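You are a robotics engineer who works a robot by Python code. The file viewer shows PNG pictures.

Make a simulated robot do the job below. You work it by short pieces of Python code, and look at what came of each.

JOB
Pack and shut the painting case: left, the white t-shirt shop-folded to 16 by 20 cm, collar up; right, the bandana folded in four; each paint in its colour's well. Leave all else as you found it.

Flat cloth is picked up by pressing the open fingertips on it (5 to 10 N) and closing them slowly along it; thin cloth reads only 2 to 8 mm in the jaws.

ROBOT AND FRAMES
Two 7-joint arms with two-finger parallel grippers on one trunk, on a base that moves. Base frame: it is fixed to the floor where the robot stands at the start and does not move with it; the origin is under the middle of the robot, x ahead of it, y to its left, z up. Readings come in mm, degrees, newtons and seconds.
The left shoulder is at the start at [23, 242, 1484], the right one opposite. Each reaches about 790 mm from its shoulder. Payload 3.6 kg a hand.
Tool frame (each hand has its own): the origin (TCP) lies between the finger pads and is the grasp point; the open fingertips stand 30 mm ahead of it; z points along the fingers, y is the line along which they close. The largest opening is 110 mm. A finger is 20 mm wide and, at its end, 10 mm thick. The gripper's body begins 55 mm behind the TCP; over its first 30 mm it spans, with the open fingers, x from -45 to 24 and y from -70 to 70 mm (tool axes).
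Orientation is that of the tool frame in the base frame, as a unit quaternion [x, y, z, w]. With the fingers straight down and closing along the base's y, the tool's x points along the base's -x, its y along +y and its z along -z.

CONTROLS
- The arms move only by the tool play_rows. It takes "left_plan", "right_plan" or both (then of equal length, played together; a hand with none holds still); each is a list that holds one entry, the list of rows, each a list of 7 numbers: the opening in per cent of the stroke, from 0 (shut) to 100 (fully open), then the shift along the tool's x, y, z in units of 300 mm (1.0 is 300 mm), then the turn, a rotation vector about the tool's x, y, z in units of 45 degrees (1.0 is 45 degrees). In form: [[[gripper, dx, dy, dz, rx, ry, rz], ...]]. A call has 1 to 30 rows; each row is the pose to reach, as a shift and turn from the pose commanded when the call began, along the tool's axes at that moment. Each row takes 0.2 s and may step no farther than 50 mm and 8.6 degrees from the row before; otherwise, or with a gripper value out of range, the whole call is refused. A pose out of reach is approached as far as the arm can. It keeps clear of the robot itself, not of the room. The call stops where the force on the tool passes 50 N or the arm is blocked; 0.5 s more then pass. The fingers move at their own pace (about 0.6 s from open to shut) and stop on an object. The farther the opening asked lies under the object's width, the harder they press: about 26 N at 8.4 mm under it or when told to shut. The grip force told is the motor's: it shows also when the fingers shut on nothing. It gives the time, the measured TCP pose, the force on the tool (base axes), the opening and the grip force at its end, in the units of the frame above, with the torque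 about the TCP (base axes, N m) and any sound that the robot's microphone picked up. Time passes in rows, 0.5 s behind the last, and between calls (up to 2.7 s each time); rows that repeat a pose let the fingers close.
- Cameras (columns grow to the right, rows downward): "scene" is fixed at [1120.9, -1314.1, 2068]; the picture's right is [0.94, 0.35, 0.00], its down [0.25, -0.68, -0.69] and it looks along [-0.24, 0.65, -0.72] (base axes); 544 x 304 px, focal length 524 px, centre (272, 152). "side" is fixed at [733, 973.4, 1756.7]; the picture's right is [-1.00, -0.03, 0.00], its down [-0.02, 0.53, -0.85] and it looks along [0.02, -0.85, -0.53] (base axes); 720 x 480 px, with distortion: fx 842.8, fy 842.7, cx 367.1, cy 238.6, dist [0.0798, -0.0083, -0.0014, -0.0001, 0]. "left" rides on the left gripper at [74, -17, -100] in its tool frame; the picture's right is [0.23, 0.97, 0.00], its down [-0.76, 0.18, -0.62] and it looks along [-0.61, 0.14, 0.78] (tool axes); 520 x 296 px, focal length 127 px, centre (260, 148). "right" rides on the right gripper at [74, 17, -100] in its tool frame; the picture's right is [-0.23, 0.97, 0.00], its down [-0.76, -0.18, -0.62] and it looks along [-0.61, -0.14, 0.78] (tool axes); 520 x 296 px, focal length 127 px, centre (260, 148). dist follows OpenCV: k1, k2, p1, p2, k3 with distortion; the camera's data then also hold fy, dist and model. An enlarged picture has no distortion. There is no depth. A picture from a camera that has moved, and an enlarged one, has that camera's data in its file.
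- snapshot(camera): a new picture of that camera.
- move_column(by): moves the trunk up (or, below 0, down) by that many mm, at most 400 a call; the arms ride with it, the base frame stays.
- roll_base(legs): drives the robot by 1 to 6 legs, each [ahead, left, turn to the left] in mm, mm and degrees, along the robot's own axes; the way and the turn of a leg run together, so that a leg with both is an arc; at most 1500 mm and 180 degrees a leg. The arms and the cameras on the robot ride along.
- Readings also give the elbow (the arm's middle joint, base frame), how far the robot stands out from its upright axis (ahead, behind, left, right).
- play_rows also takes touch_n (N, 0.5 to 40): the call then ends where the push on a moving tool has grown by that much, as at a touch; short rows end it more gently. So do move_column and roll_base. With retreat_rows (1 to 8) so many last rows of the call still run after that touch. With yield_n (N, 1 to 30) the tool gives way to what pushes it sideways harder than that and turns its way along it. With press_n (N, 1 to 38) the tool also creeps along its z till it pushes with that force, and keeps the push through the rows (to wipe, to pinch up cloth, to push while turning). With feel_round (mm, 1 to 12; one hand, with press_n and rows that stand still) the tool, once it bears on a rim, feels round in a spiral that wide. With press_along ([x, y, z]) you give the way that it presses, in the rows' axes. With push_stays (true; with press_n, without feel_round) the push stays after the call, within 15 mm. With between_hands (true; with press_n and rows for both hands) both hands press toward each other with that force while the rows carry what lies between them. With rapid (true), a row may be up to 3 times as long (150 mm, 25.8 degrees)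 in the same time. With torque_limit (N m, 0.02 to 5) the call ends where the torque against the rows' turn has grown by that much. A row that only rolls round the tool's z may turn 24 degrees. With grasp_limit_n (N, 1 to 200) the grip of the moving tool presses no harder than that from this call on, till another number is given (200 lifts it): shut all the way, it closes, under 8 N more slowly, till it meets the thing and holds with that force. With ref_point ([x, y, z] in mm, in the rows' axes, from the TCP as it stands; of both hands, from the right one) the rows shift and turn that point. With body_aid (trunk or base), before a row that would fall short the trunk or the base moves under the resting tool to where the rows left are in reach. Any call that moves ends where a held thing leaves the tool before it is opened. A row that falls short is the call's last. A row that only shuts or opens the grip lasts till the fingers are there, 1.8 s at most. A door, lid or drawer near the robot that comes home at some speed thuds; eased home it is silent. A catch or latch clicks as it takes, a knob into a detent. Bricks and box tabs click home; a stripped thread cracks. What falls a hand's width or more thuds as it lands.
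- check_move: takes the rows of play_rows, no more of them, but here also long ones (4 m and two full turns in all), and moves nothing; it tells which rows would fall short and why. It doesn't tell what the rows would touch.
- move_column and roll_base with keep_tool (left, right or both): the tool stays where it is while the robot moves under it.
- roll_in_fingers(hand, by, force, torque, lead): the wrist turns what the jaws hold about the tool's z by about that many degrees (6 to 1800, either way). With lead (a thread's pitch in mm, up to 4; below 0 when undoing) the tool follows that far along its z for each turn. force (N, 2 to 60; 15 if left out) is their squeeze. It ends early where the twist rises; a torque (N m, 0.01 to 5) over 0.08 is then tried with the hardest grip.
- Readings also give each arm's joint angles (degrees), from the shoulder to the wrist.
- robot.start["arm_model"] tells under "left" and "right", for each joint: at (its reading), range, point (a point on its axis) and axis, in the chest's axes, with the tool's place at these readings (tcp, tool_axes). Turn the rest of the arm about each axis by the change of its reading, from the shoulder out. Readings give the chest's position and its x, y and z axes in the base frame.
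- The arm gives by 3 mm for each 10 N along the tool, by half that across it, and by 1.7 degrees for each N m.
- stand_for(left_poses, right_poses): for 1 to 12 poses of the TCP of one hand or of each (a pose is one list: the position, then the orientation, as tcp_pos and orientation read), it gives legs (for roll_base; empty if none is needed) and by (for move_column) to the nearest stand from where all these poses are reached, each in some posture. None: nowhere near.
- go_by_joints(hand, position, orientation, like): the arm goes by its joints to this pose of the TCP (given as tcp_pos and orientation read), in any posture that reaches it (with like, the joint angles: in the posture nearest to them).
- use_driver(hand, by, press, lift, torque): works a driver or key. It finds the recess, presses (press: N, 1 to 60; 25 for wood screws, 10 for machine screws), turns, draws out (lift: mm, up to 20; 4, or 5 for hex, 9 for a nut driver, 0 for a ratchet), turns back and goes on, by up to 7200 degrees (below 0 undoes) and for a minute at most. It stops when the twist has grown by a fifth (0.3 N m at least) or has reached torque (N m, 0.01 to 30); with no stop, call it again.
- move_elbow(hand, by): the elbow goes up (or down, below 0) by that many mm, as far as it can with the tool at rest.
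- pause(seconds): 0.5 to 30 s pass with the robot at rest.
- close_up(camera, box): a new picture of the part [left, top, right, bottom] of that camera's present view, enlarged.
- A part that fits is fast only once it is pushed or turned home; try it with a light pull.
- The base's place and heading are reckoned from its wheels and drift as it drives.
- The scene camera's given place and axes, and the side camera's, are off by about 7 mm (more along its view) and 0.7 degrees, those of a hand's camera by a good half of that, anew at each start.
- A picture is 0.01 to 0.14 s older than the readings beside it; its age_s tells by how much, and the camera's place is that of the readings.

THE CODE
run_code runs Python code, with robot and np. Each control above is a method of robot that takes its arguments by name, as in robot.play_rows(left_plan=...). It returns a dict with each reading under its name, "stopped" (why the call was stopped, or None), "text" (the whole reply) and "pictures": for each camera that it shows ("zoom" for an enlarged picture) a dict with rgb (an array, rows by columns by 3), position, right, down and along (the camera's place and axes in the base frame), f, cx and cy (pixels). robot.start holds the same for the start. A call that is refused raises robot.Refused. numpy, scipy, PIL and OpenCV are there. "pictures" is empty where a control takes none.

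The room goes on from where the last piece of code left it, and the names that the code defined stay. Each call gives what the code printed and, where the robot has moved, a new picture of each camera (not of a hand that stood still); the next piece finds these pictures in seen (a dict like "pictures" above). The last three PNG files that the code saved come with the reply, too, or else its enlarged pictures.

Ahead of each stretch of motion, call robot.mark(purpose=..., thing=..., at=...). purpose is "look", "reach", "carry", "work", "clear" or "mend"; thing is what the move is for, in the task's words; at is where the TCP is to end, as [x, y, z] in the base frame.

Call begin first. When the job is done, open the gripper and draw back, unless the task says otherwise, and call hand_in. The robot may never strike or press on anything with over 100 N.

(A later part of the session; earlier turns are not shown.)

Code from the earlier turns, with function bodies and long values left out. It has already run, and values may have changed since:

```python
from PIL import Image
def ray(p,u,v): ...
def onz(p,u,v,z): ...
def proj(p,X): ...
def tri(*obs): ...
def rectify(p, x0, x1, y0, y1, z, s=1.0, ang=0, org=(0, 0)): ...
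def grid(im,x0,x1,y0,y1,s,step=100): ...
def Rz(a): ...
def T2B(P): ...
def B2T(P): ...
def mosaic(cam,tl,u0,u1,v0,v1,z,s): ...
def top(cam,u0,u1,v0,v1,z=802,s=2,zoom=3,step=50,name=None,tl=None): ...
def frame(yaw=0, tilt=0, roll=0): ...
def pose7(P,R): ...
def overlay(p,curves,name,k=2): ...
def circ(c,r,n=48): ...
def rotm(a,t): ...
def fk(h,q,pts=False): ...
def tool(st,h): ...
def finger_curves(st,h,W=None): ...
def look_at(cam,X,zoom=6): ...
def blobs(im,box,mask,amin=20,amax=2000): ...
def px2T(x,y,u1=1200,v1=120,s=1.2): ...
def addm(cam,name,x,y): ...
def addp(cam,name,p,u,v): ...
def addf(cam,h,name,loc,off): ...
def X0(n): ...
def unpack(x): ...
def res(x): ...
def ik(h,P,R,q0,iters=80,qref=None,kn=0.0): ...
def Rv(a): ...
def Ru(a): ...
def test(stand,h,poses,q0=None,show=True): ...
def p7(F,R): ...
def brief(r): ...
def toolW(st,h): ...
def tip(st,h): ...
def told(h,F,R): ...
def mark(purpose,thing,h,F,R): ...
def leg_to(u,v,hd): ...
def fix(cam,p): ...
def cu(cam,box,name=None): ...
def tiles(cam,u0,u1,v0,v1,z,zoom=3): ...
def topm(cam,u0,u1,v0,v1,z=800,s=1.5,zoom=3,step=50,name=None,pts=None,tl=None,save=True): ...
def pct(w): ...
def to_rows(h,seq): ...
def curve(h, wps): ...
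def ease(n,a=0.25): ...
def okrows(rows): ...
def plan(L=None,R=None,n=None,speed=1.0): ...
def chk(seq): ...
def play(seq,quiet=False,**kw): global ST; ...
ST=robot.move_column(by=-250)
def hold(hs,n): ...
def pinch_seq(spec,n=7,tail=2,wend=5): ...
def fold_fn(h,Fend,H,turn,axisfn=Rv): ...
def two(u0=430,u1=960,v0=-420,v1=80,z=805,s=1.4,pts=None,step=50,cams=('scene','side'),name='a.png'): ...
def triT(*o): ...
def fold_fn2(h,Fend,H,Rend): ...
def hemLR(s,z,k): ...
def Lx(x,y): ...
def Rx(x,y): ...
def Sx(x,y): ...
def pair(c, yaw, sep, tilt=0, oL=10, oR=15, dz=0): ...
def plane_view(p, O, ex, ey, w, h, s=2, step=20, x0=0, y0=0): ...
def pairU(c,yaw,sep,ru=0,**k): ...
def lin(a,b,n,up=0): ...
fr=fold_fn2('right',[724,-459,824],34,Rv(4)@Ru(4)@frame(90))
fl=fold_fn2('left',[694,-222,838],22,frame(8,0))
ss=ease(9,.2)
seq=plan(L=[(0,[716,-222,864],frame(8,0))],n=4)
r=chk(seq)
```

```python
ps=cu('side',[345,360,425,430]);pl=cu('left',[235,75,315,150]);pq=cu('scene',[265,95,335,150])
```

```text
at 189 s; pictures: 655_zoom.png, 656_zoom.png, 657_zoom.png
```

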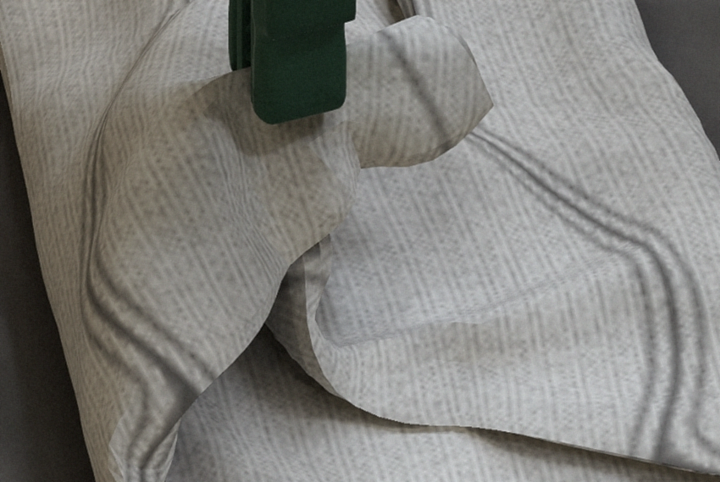

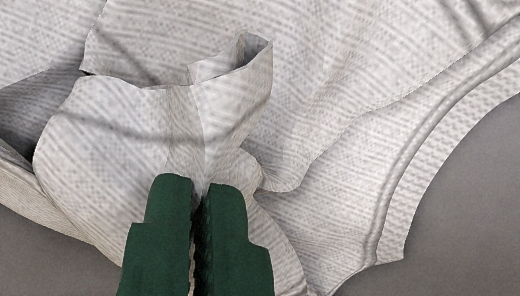

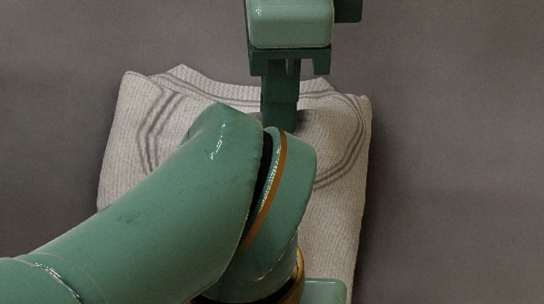

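```python
seq=plan(L=[(0,[738,-224,876],frame(8,0)),(0,[762,-226,880],frame(8,0))],n=4)
r=chk(seq)
if 'every row' in r['text']:
    mark('mend','white t-shirt','left',[762,-226,880],frame(8,0))
    play(seq)
    pl=cu('left',[190,50,370,170]);ps=cu('side',[315,335,465,460])
```

```text
4 rows: every row is in reach
t 190.6 stopped: None base [334.0, -194.3, 13.3] chest [370.7, -183.3, 1233.6]
  left tip [ 762.4 -226.4  879.4] z-axis [ 0.  0. -1.] F [-0.1, -0.5, 0.2] w 4.0 grip 5.0 q [83, 15, -95, 84, 107, -96, 108] elb [638.0, 30.0, 1157.0]
  right tip [ 722.6 -459.1  821.8] z-axis [ 0.06  0.07 -1.  ] F [0.2, 0.0, 0.3] w 3.1 grip 23.1 q [76, 44, -98, 104, 90, -80, -2] elb [564.0, -702.0, 1141.0]
  >> left joints allow a turn about the tool's z of: [280.0, -90.0]
at 191 s; pictures: scene, left, side, 660_zoom.png, 661_zoom.png
```

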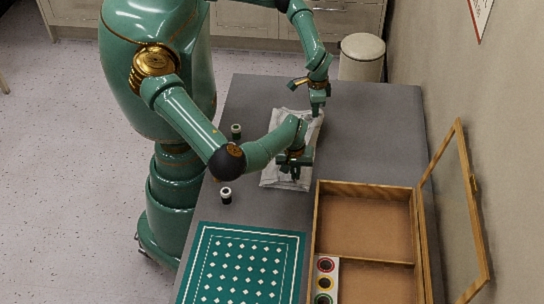

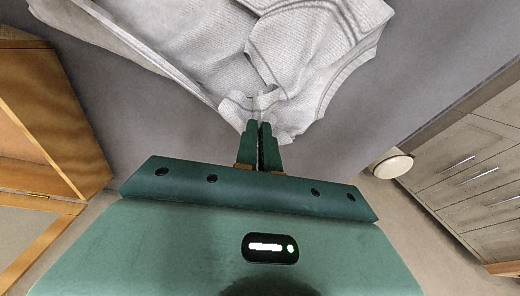

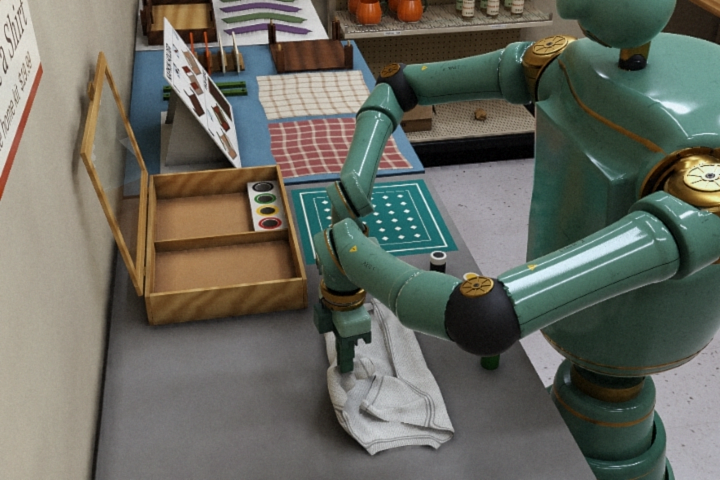

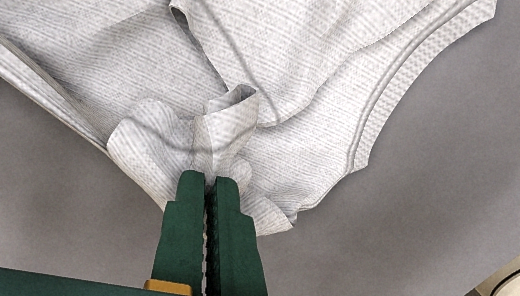

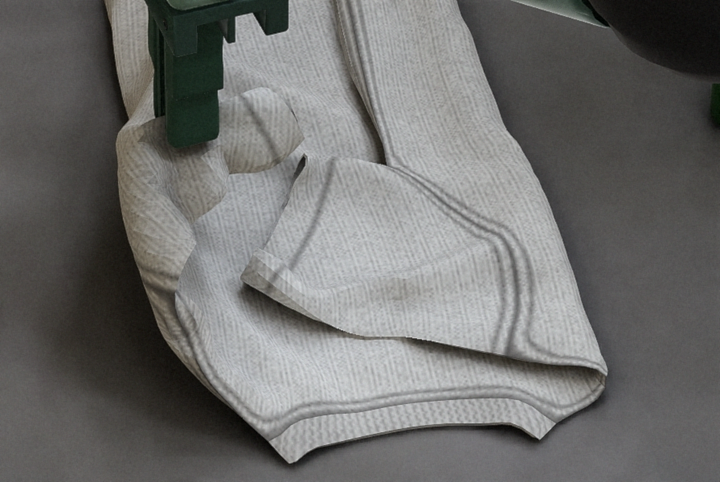

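```python
def chain(L=None,R=None):
    seq={}
    if L: seq['left']=[(w,np.array(F,float),Rm) for w,F,Rm in L]
    if R: seq['right']=[(w,np.array(F,float),Rm) for w,F,Rm in R]
    return chk(seq)
for tl,tr in((15,0),(20,8),(10,-4)):
    print(tl,tr)
    chain(L=[(0,[690,-222,830],frame(8,0)),(40,[650,-350,880],frame(0,tl)),(40,[618,-470,850],Rv(tl)@frame(0)),(40,[618,-470,802],Rv(tl)@Ru(2)@frame(0)),(0,[618,-380,900],Rv(tl)@frame(0)),(0,[618,-250,900],Rv(tl+5)@Ru(-5)@frame(0)),(0,[618,-140,830],Rv(tl+5)@Ru(-8)@frame(0)),(50,[618,-128,802],Rv(tl+5)@Ru(-8)@frame(0))],
          R=[(0,[720,-459,816],frame(90,0)),(40,[740,-465,870],frame(135,0)),(40,[757,-470,850],Rv(tr)@frame(180)),(40,[757,-470,802],Rv(tr)@Ru(2)@frame(180)),(0,[757,-380,900],Rv(tr)@frame(180)),(0,[757,-250,900],Rv(tr+8)@Ru(-5)@frame(180)),(0,[757,-140,830],Rv(tr+10)@Ru(-8)@frame(180)),(50,[760,-133,802],Rv(tr+10)@Ru(-8)@frame(180))])
```

```text
15 0
8 rows: left hand would fall short: row 3, 4 (row 3: joint 2 at its end (1 is at the shoulder); short by 7.0 mm and 0.0 degrees; another posture of the arm reaches the last pose; with body_aid the robot looks for a place from which the rows are in reach)
right hand would fall short: row 8 (row 8: joint 2 at its end (1 is at the shoulder); short by 28.0 mm and 0.0 degrees; the last pose is in reach with the trunk moved by -250.0 mm; with body_aid the robot looks for a place from which the rows are in reach)
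20 8
8 rows: left hand would fall short: row 3, 4 (row 3: joint 2 at its end (1 is at the shoulder); short by 8.0 mm and 0.0 degrees; another posture of the arm reaches the last pose; with body_aid the robot looks for a place from which the rows are in reach)
right hand would fall short: row 8 (row 8: joint 2 at its end (1 is at the shoulder); short by 6.0 mm and 0.0 degrees; the last pose is in reach with the trunk moved by -250.0 mm; with body_aid the robot looks for a place from which the rows are in reach)
10 -4
8 rows: left hand would fall short: row 3, 4 (row 3: joint 2 at its end (1 is at the shoulder); short by 7.0 mm and 0.0 degrees; another posture of the arm reaches the last pose; with body_aid the robot looks for a place from which the rows are in reach)
right hand would fall short: row 7, 8 (row 7: joint 2 at its end (1 is at the shoulder); short by 7.0 mm and 0.0 degrees; the last pose is in reach with the trunk moved by -250.0 mm; with body_aid the robot looks for a place from which the rows are in reach)
at 191 s; pictures: scene, side
```

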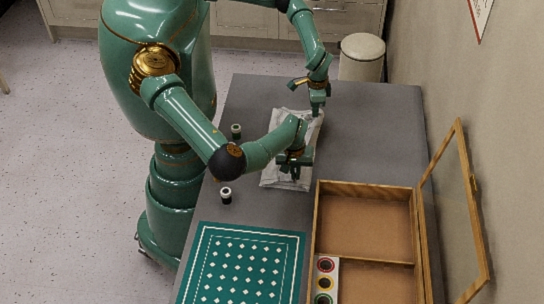

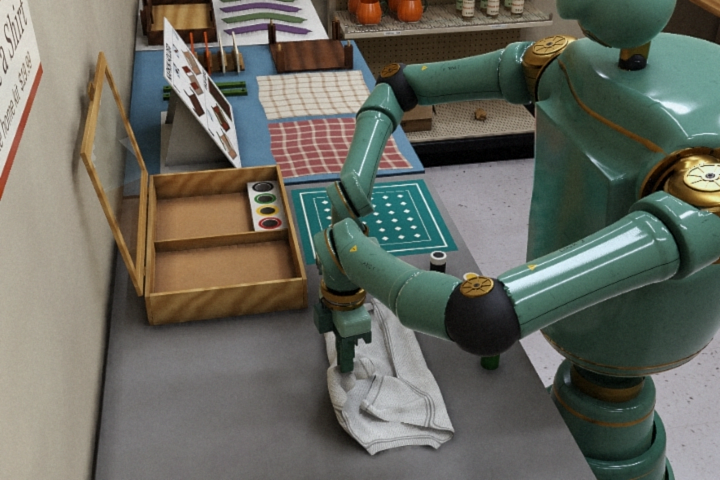

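```python
for (tl,al,yl),(tr,ar) in(((15,-3,-12),(22,-5)),((15,-1,-8),(25,-6))):
    chain(L=[(0,[690,-222,830],frame(8,0)),(40,[650,-350,880],frame(0,tl)),(40,[618,-468,850],Rv(tl)@Ru(al)@frame(yl)),(40,[618,-468,802],Rv(tl)@Ru(al)@frame(yl)),(0,[618,-380,900],Rv(tl)@frame(0)),(0,[618,-250,900],Rv(tl+5)@Ru(-5)@frame(0)),(0,[618,-140,830],Rv(tr+5)@Ru(-8)@frame(0)),(50,[618,-128,802],Rv(tr+5)@Ru(-6)@frame(0))],
          R=[(0,[720,-459,816],frame(90,0)),(40,[740,-465,870],frame(135,0)),(40,[757,-470,850],Rv(3)@frame(180)),(40,[757,-470,802],Rv(3)@Ru(2)@frame(180)),(0,[757,-380,900],Rv(6)@frame(180)),(0,[757,-250,900],Rv(14)@Ru(-5)@frame(180)),(0,[757,-140,830],Rv(tr)@Ru(-8)@frame(180)),(50,[760,-133,802],Rv(tr)@Ru(ar)@frame(180))])
```

```text
8 rows: every row is in reach
8 rows: left hand would fall short: row 4 (row 4: joint 2 at its end (1 is at the shoulder); short by 35.0 mm and 0.0 degrees; another posture of the arm reaches the last pose; with body_aid the robot looks for a place from which the rows are in reach)
at 191 s; pictures: scene, side
```

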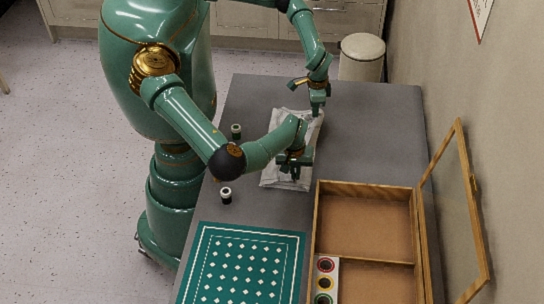

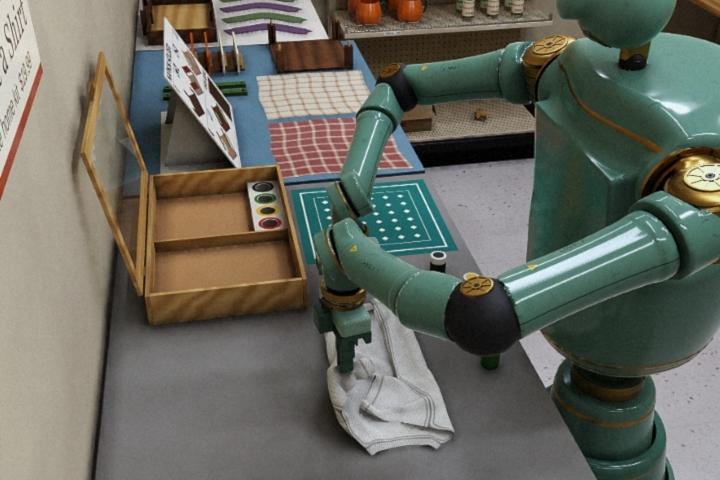

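```python
seq=plan(L=[(0,[730,-224,878],frame(8,0)),(0,[700,-222,856],frame(8,0)),(0,[688,-222,828],frame(8,2))],R=[(0,[718,-459,815],Rv(6)@Ru(4)@frame(90))],n=7)
r=chk(seq)
if 'every row' in r['text']:
    mark('work','white t-shirt','left',[688,-222,828],frame(8,2))
    play(seq)
    two(u0=560,u1=880,v0=-510,v1=-60,z=808,s=1.5,step=20)
    pl=cu('left',[190,50,370,170]);ps=cu('side',[315,335,465,460])
```

```text
7 rows: every row is in reach
t 192.6 stopped: None base [334.0, -194.3, 13.3] chest [370.6, -183.4, 1233.6]
  left tip [ 687.4 -222.1  827.7] z-axis [ 0.04  0.   -1.  ] F [0.0, 0.0, 0.3] w 4.0 grip 5.4 q [77, 19, -101, 100, 94, -91, 121] elb [624.0, 52.0, 1126.0]
  right tip [ 717.7 -459.   815.8] z-axis [ 0.1   0.07 -0.99] F [0.2, 0.0, 0.3] w 3.1 grip 23.3 q [74, 45, -98, 107, 85, -78, 0] elb [559.0, -705.0, 1137.0]
  >> left joints allow a turn about the tool's z of: [290.0, -50.0] | right joints allow a turn about the tool's z of: [170.0, -170.0]
at 193 s; pictures: scene, right, left, side, a.png
```

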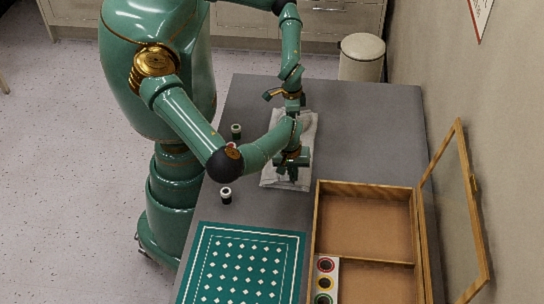

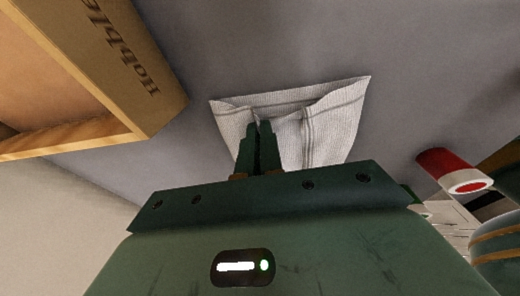

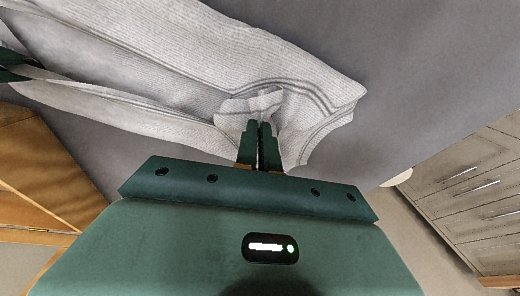

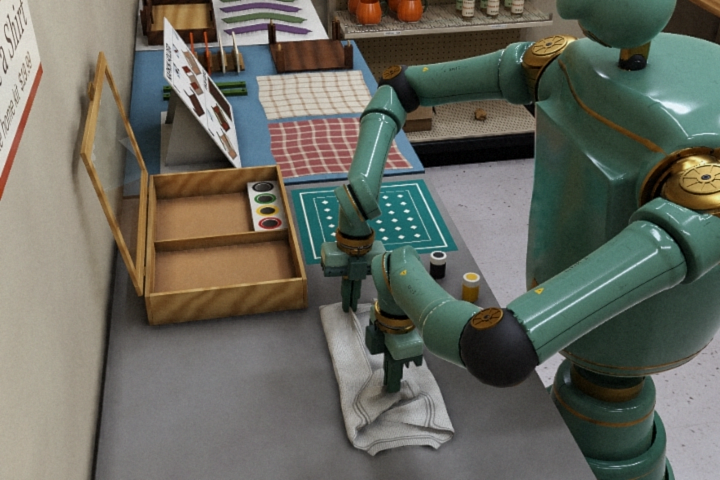

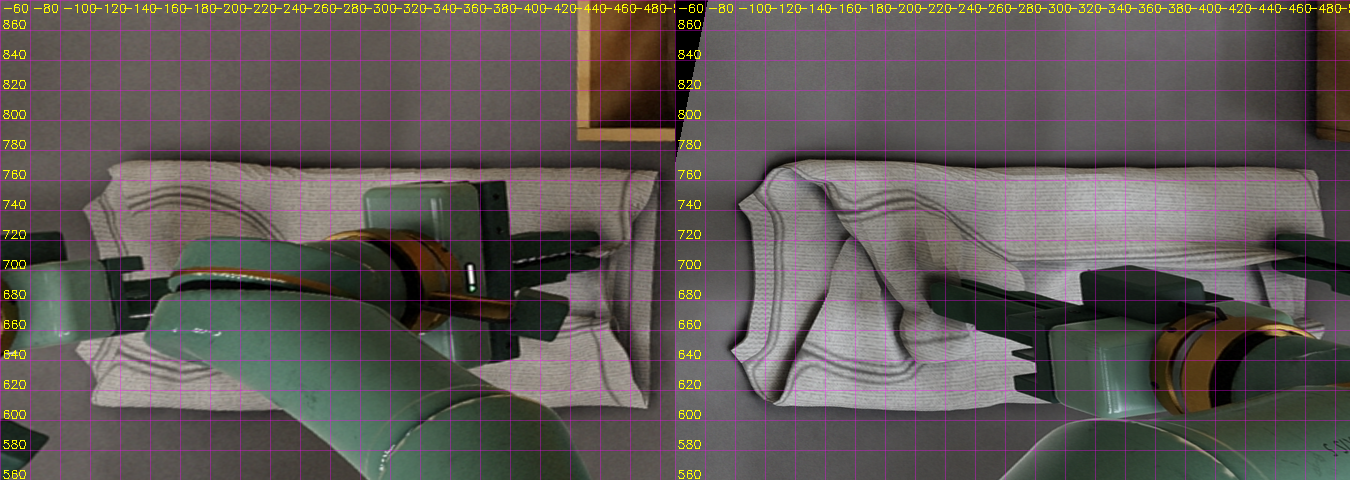

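```python
FL,RL=tip(ST,'left');FR,RR=tip(ST,'right')
RR1=Rv(8)@Ru(4)@frame(90)
rel={'left':[(12,[687,-222,827],RL),(20,[686,-222,828],RL),(23,[685,-223,839],RL),(26,[683,-228,858],frame(6,4))],
     'right':[(10,[714,-459,815],RR1),(16,[709,-459,817],RR1),(20,[703,-459,829],RR1),(24,[704,-460,850],Rv(7)@Ru(4)@frame(93))]}
rel={h:[(w,np.array(F,float),R) for w,F,R in q] for h,q in rel.items()}
RLh=Rv(15)@Ru(-3)@frame(-12);RRh=Rv(2)@Ru(2)@frame(186)
seq={'left':rel['left']+lin(rel['left'][-1],(40,[617,-464,852],RLh),14,24),'right':rel['right']+lin(rel['right'][-1],(40,[757,-470,856],RRh),14,12)}
print([okrows(to_rows(h,q)) for h,q in seq.items()])
r=chk(seq)
if 'every row' in r['text']:
    mark('reach','white t-shirt','right',[757,-470,856],RRh)
    play(seq)
    a=topm('right',590,800,-520,-380,806,3,zoom=2,step=20,save=False)[2]
    b=topm('left',590,800,-520,-380,806,3,zoom=2,step=20,save=False)[2]
    Image.fromarray(np.hstack([b,a])).save('b.png')
    two(u0=560,u1=880,v0=-510,v1=-60,z=808,s=1.5,step=20)
```

```text
[np.True_, np.True_]
18 rows: every row is in reach
t 196.7 stopped: None base [334.0, -194.3, 13.3] chest [370.8, -183.4, 1233.1]
  left tip [ 617.7 -464.3  851.6] z-axis [ 0.26 -0.05 -0.97] F [-0.2, -0.1, 0.9] w 38.9 grip 0.0 q [76, -24, -105, 75, 87, -97, 123] elb [592.0, -174.0, 1127.0]
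  right tip [ 757.3 -470.4  855.2] z-axis [ 0.03  0.03 -1.  ] F [0.2, -0.3, 0.1] w 41.1 grip 0.1 q [79, 42, -94, 98, 100, -88, -102] elb [576.0, -693.0, 1155.0]
  >> left joints allow a turn about the tool's z of: [290.0, -50.0] | right joints allow a turn about the tool's z of: [280.0, -70.0]
at 197 s; pictures: scene, right, left, side, b.png, a.png
```

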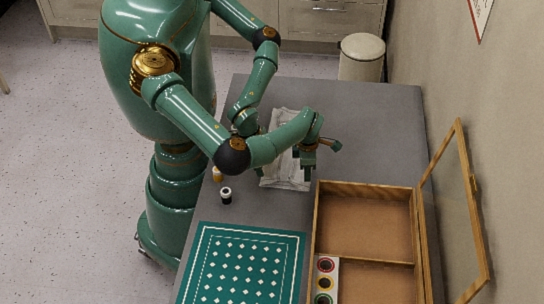

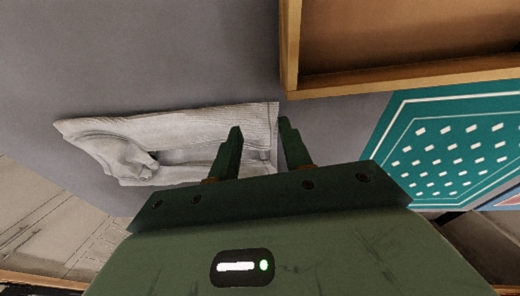

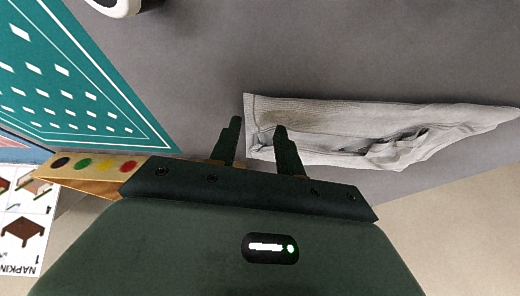

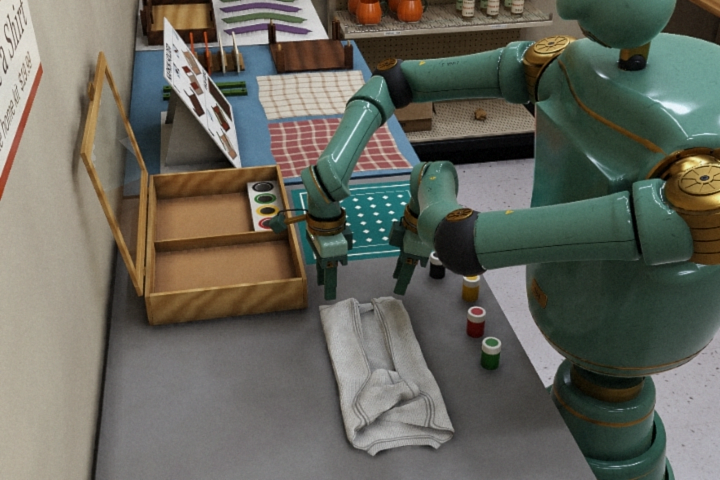

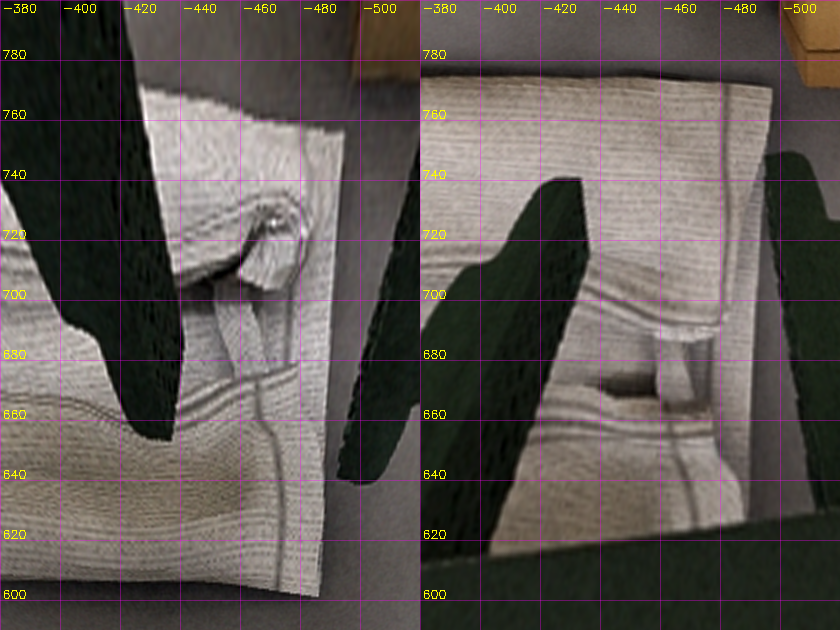

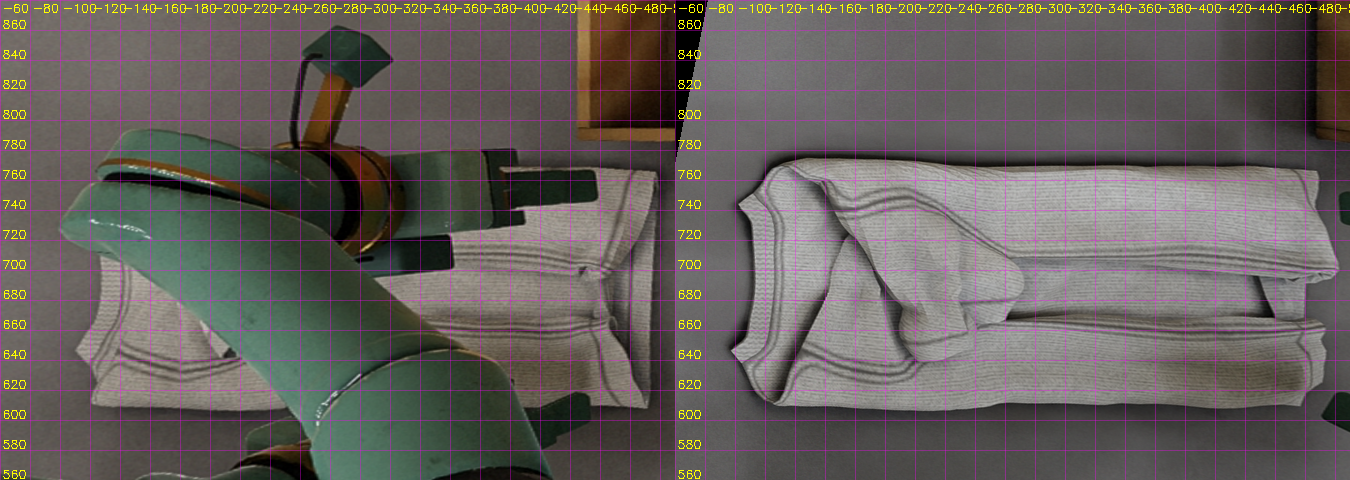

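```python
RLg=Rv(15)@Ru(-8)@frame(-30);RRg=Rv(1)@Ru(2)@frame(185)
seq=plan(L=[(38,[609,-476,832],RLg),(38,[608,-477,810],RLg)],R=[(38,[758,-487,835],RRg),(38,[758,-488,809],RRg)],n=6)
r=chk(seq)
chain(L=[(38,[609,-476,832],RLg),(38,[608,-477,801],RLg),(0,[616,-463,801],RLg)])
print(B2T(RLg[:,1]),B2T(RRg[:,1]))
```

```text
6 rows: every row is in reach
3 rows: every row is in reach
[0.51415771 0.8575973  0.01298895] [ 0.08774923 -0.99558784 -0.03324032]
at 197 s; pictures: scene, side
```

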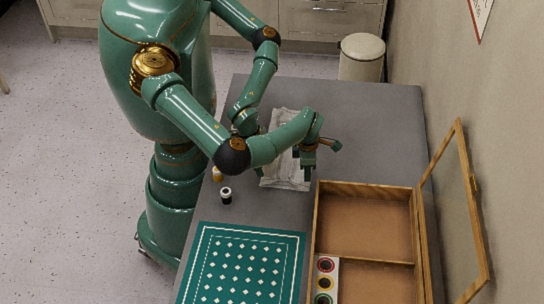

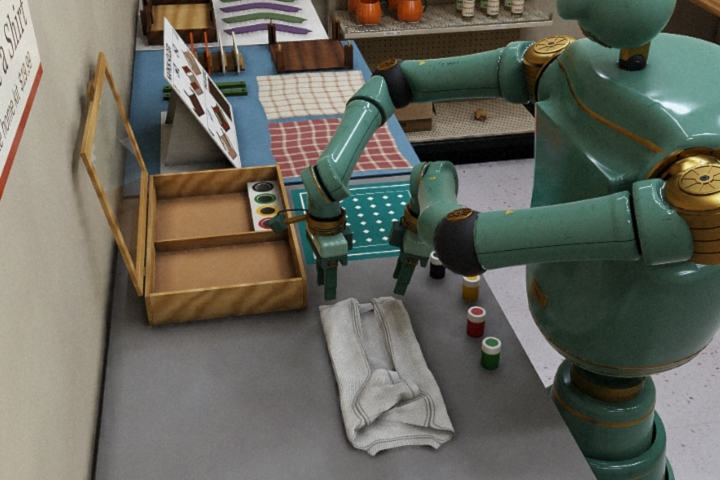

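```python
mark('reach','white t-shirt','right',[758,-488,801],RRg)
play(seq,quiet=True)
play(hold(['left','right'],5),press_n=6)
cu('right',[190,60,340,170]);cu('left',[190,60,340,170])
```

```text
t 199.5 stopped: None base [334.0, -194.3, 13.3] chest [370.2, -183.5, 1233.1]
  left tip [ 609.  -477.3  806.3] z-axis [ 0.26 -0.14 -0.96] F [-0.3, 0.1, 1.3] w 38.9 grip 0.1 q [67, -22, -106, 72, 74, -88, 100] elb [576.0, -167.0, 1087.0]
  right tip [ 758.2 -487.7  803.7] z-axis [ 0.02  0.04 -1.  ] F [-0.6, -1.3, 4.8] w 38.1 grip 0.1 q [73, 41, -94, 91, 95, -82, -109] elb [568.0, -690.0, 1128.0]
  >> left joints allow a turn about the tool's z of: [270.0, -70.0] | right joints allow a turn about the tool's z of: [280.0, -60.0]
at 200 s; pictures: scene, right, left, side, 697_zoom.png, 698_zoom.png
```

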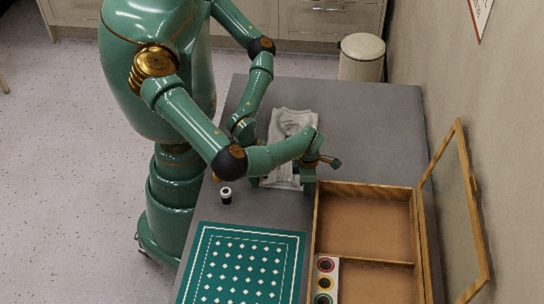

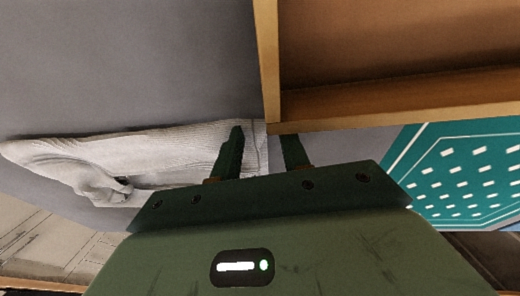

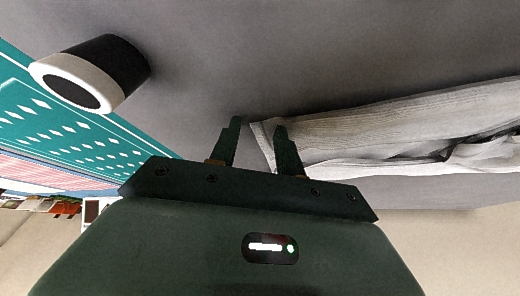

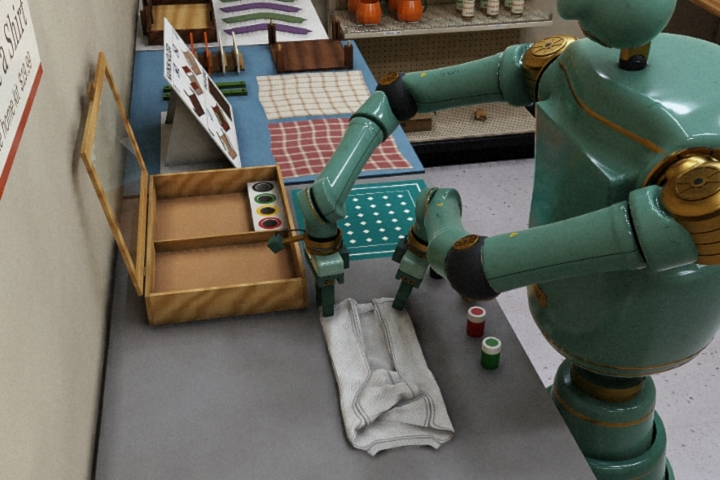

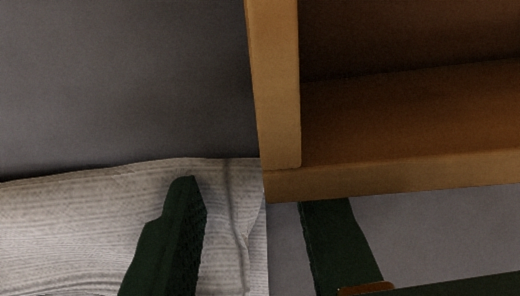

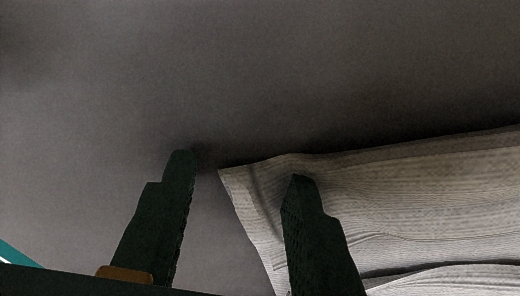

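```python
mark('work','white t-shirt','right',[757,-471,803],RRg)
play(pinch_seq({'left':[.514,.858,0],'right':[-.088,.996,0]},n=6,tail=1),press_n=6)
cu('right',[190,60,340,170]);cu('left',[190,60,340,170])
```

```text
t 205.9 stopped: None base [334.0, -194.3, 13.3] chest [370.1, -183.3, 1233.3]
  left tip [ 618.5 -463.8  804.4] z-axis [ 0.26 -0.14 -0.96] F [-0.5, -0.1, 6.4] w 0.0 grip 13.4 q [67, -20, -106, 74, 73, -88, 99] elb [583.0, -153.0, 1086.0]
  right tip [ 757.  -471.6  804.1] z-axis [ 0.02  0.04 -1.  ] F [1.0, -1.7, 5.6] w 2.2 grip 23.8 q [73, 40, -94, 92, 94, -82, -106] elb [573.0, -682.0, 1126.0]
  >> left joints allow a turn about the tool's z of: [270.0, -80.0] | right joints allow a turn about the tool's z of: [280.0, -60.0]
at 206 s; pictures: scene, right, left, side, 701_zoom.png, 702_zoom.png
```

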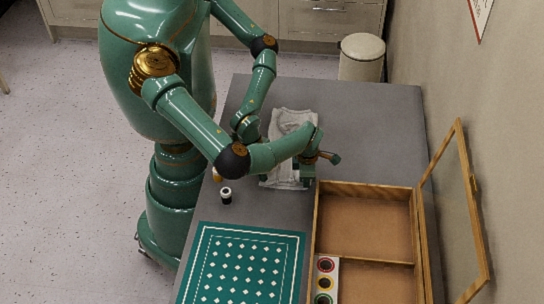

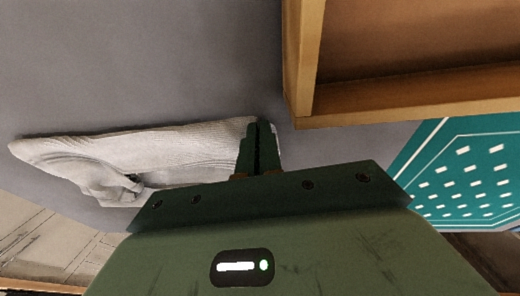

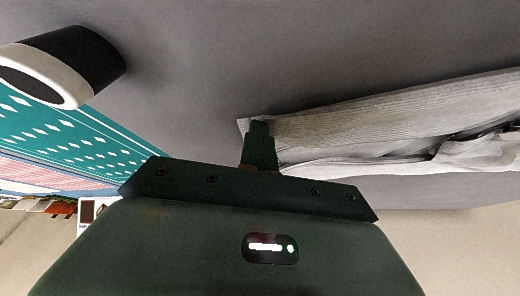

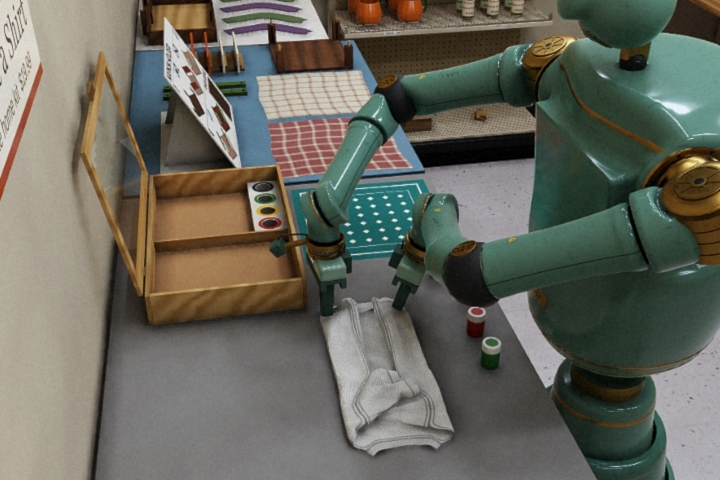

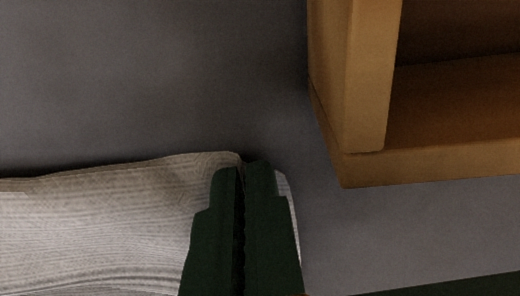

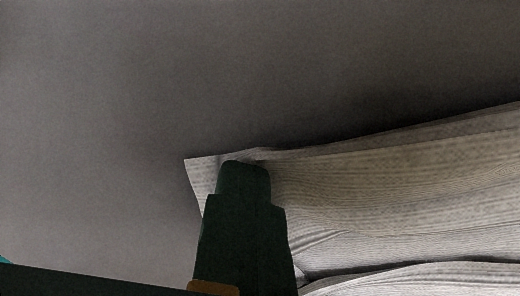

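```python
RLg=Rv(14)@Ru(-3)@frame(-28)
FL,RL=tip(ST,'left')
seq={'left':[(0,FL+[0,0,6],RL),(8,FL+[1,-1,17],Rv(14.5)@Ru(-6)@frame(-29)),(26,np.array([622,-467,824.]),Rv(14)@Ru(-4)@frame(-28)),(28,np.array([622,-468,818.]),RLg),(28,np.array([622,-468,809.]),RLg)]}
r=chk(seq)
if 'every row' in r['text']:
    mark('mend','white t-shirt','left',[622,-468,804],RLg)
    play(seq,quiet=True)
    play(hold(['left'],4),press_n=7)
    cu('left',[190,60,340,170])
```

```text
5 rows: every row is in reach
t 209.0 stopped: None base [334.0, -194.3, 13.3] chest [370.0, -183.3, 1233.1]
  left tip [ 622.8 -467.8  804.3] z-axis [ 0.24 -0.06 -0.97] F [-0.2, 0.1, 6.1] w 27.9 grip 0.2 q [64, -24, -102, 66, 76, -95, 98] elb [567.0, -173.0, 1079.0]
  right tip [ 757.2 -471.7  804. ] z-axis [ 0.02  0.04 -1.  ] F [1.1, -1.3, 7.4] w 2.2 grip 23.2 q [73, 40, -94, 92, 94, -82, -106] elb [573.0, -682.0, 1126.0]
  >> left joints allow a turn about the tool's z of: [270.0, -70.0]
at 209 s; pictures: scene, left, side, 707_zoom.png
```

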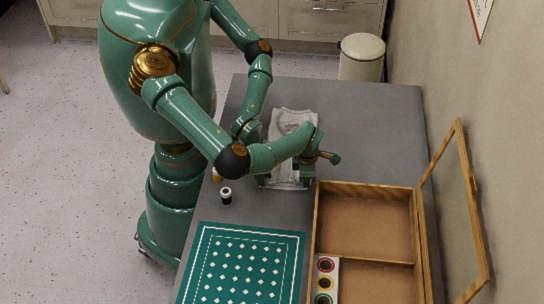

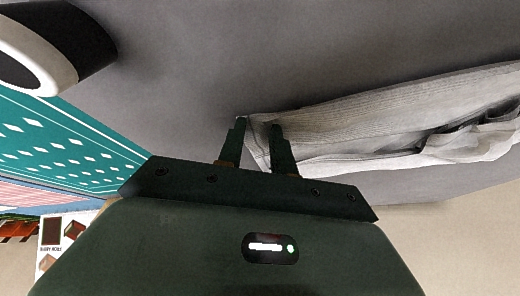

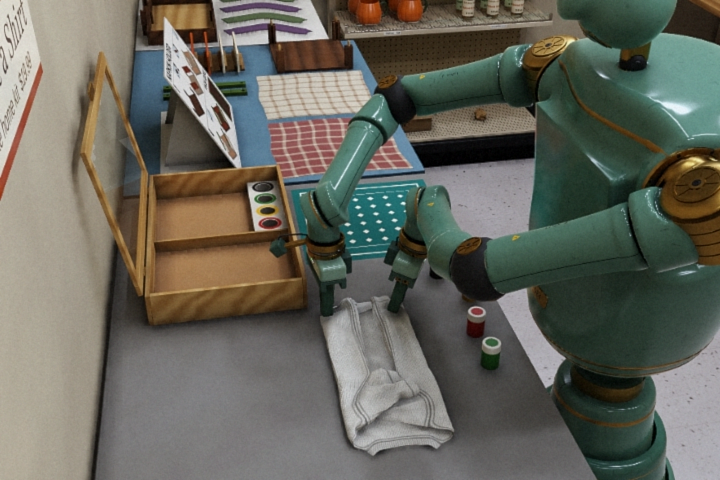

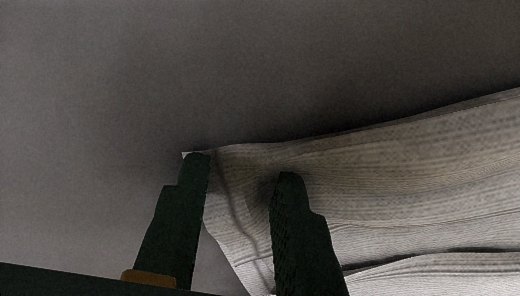

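```python
mark('work','white t-shirt','left',[628,-458,804],RLg)
play(pinch_seq({'left':[.47*.7,.88*.7,0]},n=5,tail=1),press_n=7)
cu('left',[190,60,340,170])
```

```text
t 215.2 stopped: None base [334.0, -194.3, 13.3] chest [369.9, -183.3, 1233.1]
  left tip [ 626.  -461.9  804.3] z-axis [ 0.25 -0.05 -0.97] F [-1.0, -0.4, 8.2] w 5.5 grip 3.3 q [64, -22, -101, 68, 76, -96, 98] elb [570.0, -168.0, 1078.0]
  right tip [ 757.1 -471.6  804. ] z-axis [ 0.02  0.04 -1.  ] F [1.2, -1.4, 7.4] w 2.2 grip 23.7 q [73, 40, -94, 92, 94, -82, -106] elb [573.0, -682.0, 1126.0]
  >> left joints allow a turn about the tool's z of: [270.0, -70.0]
at 215 s; pictures: scene, left, side, 710_zoom.png
```

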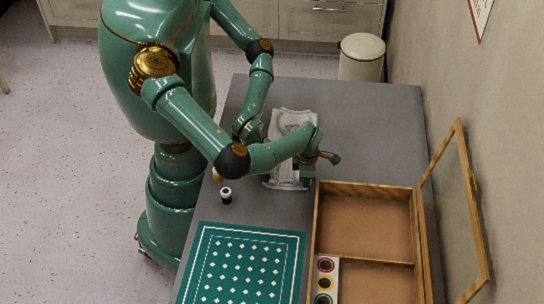

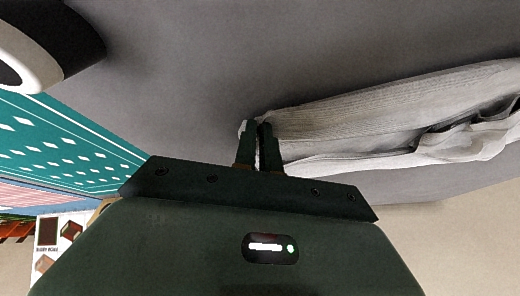

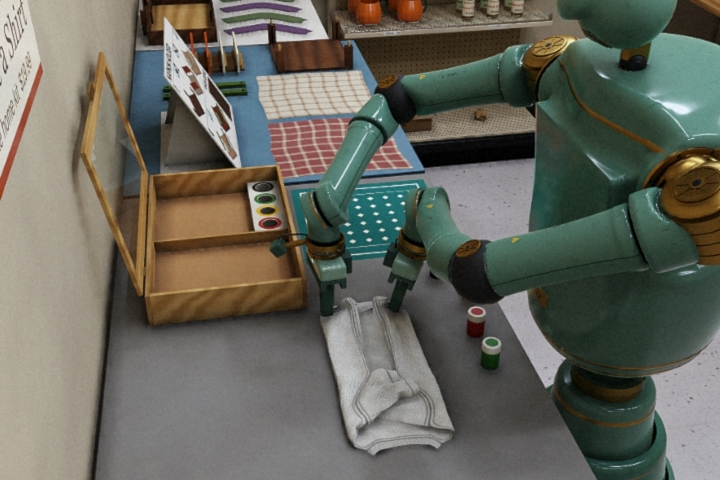

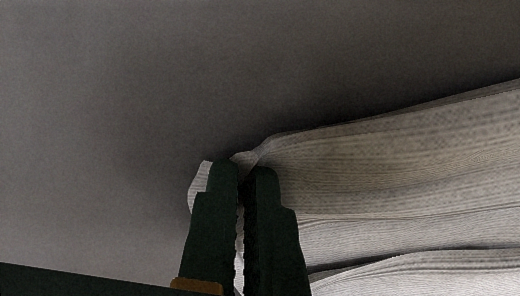

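```python
RLe=Rv(24)@Ru(-12)@frame(12);RRe=Rv(19)@Ru(-10)@frame(177)
fl=fold_fn2('left',[625,-165,848],100,RLe);fr=fold_fn2('right',[758,-170,848],100,RRe)
ss=ease(16,.15);seq={'left':[fl(s) for s in ss],'right':[fr(s) for s in ss]}
print([okrows(to_rows(h,q)) for h,q in seq.items()])
r=chk(seq)
if 'every row' in r['text']:
    mark('work','white t-shirt','right',[758,-170,848],RRe)
    play(seq)
    two(u0=560,u1=840,v0=-400,v1=-40,z=810,s=1.9,step=20)
    cu('side',[300,330,480,470])
```

```text
[np.True_, np.True_]
16 rows: every row is in reach
t 219.0 stopped: None base [334.0, -194.3, 13.3] chest [370.8, -183.0, 1233.0]
  left tip [ 626.2 -162.7  845.1] z-axis [ 0.39 -0.21 -0.89] F [0.0, 0.2, 1.2] w 3.3 grip 25.5 q [61, 43, -99, 134, 50, -91, 135] elb [538.0, 170.0, 1084.0]
  right tip [ 758.8 -168.8  843.6] z-axis [ 0.32 -0.17 -0.93] F [0.2, -0.4, 0.4] w 2.2 grip 24.3 q [79, -16, -105, 62, 90, -98, -60] elb [614.0, -392.0, 1139.0]
  >> left joints allow a turn about the tool's z of: [190.0, -100.0] | right joints allow a turn about the tool's z of: [230.0, -110.0]
at 219 s; pictures: scene, right, left, side, a.png
```

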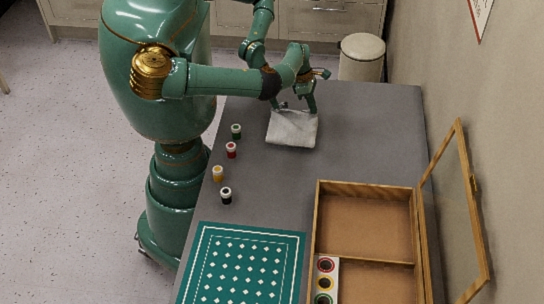

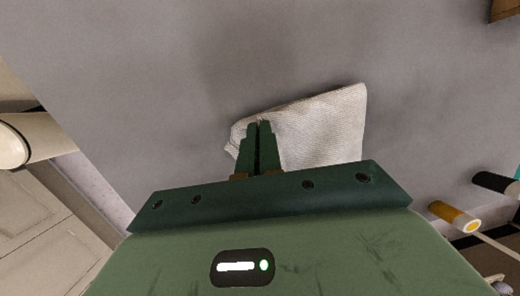

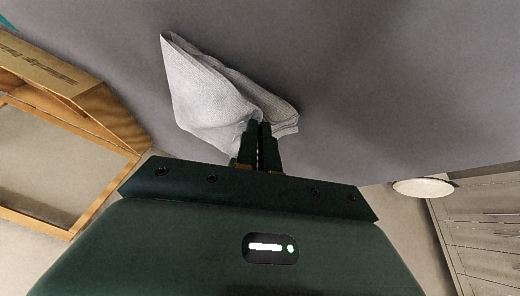

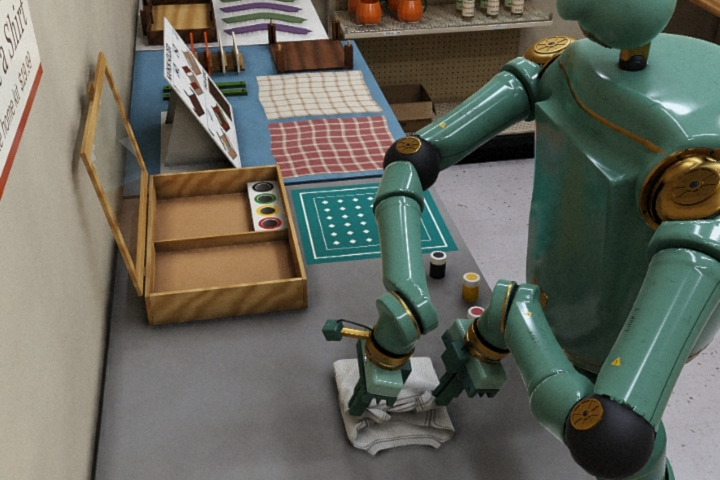

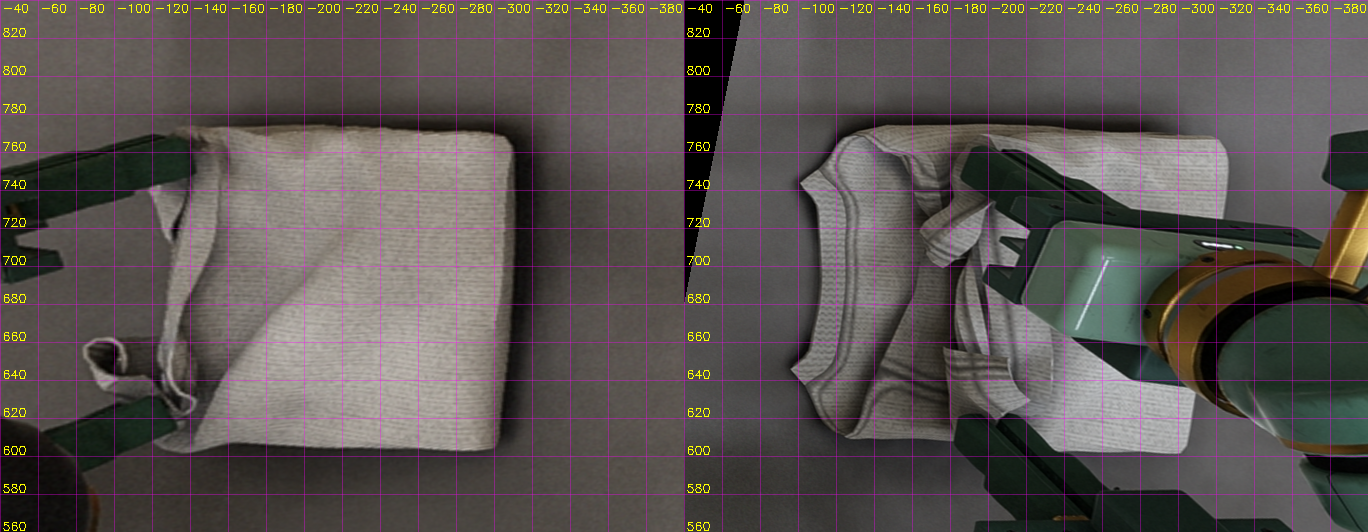

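```python
RL1=Rv(26)@Ru(-10)@frame(8);RR1=Rv(22)@Ru(-7)@frame(179)
seq={'left':[(0,[624,-158,840],Rv(25)@Ru(-11)@frame(10)),(0,[623,-153,830],RL1),(0,[623,-151,825],RL1),(14,[623,-145,825],RL1),(30,[622,-136,827],RL1),(44,[622,-128,834],RL1),(46,[622,-126,844],RL1)],
     'right':[(0,[759,-163,840],Rv(20)@Ru(-9)@frame(178)),(0,[759,-158,830],RR1),(0,[759,-156,825],RR1),(14,[759,-150,825],RR1),(30,[760,-141,827],RR1),(44,[760,-134,834],RR1),(46,[760,-132,844],RR1)]}
seq={h:[(w,np.array(F,float),R) for w,F,R in q] for h,q in seq.items()}
r=chk(seq)
if 'every row' in r['text']:
    mark('work','white t-shirt','right',[760,-132,844],RR1)
    play(seq)
    two(u0=560,u1=840,v0=-400,v1=-40,z=815,s=1.9,step=20)
    a=topm('right',580,800,-240,-80,812,3,zoom=2,step=20,save=False)[2]
    b=topm('left',580,800,-240,-80,812,3,zoom=2,step=20,save=False)[2]
    Image.fromarray(np.hstack([b,a])).save('b.png')
    cu('side',[300,340,480,470],'c.png')
```

```text
7 rows: every row is in reach
t 221.3 stopped: None base [334.0, -194.3, 13.3] chest [370.8, -183.0, 1233.0]
  left tip [ 622.3 -126.8  844.5] z-axis [ 0.43 -0.17 -0.88] F [-0.2, 0.3, 1.3] w 45.8 grip 0.1 q [60, 49, -100, 138, 46, -90, 131] elb [518.0, 195.0, 1094.0]
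  right tip [ 760.2 -132.5  844.5] z-axis [ 0.37 -0.13 -0.92] F [0.3, -0.5, -0.1] w 46.6 grip 0.0 q [78, -22, -105, 55, 85, -94, -63] elb [601.0, -365.0, 1134.0]
  >> left joints allow a turn about the tool's z of: [180.0, -120.0] | right joints allow a turn about the tool's z of: [240.0, -110.0]
at 221 s; pictures: scene, right, left, side, a.png, b.png
```

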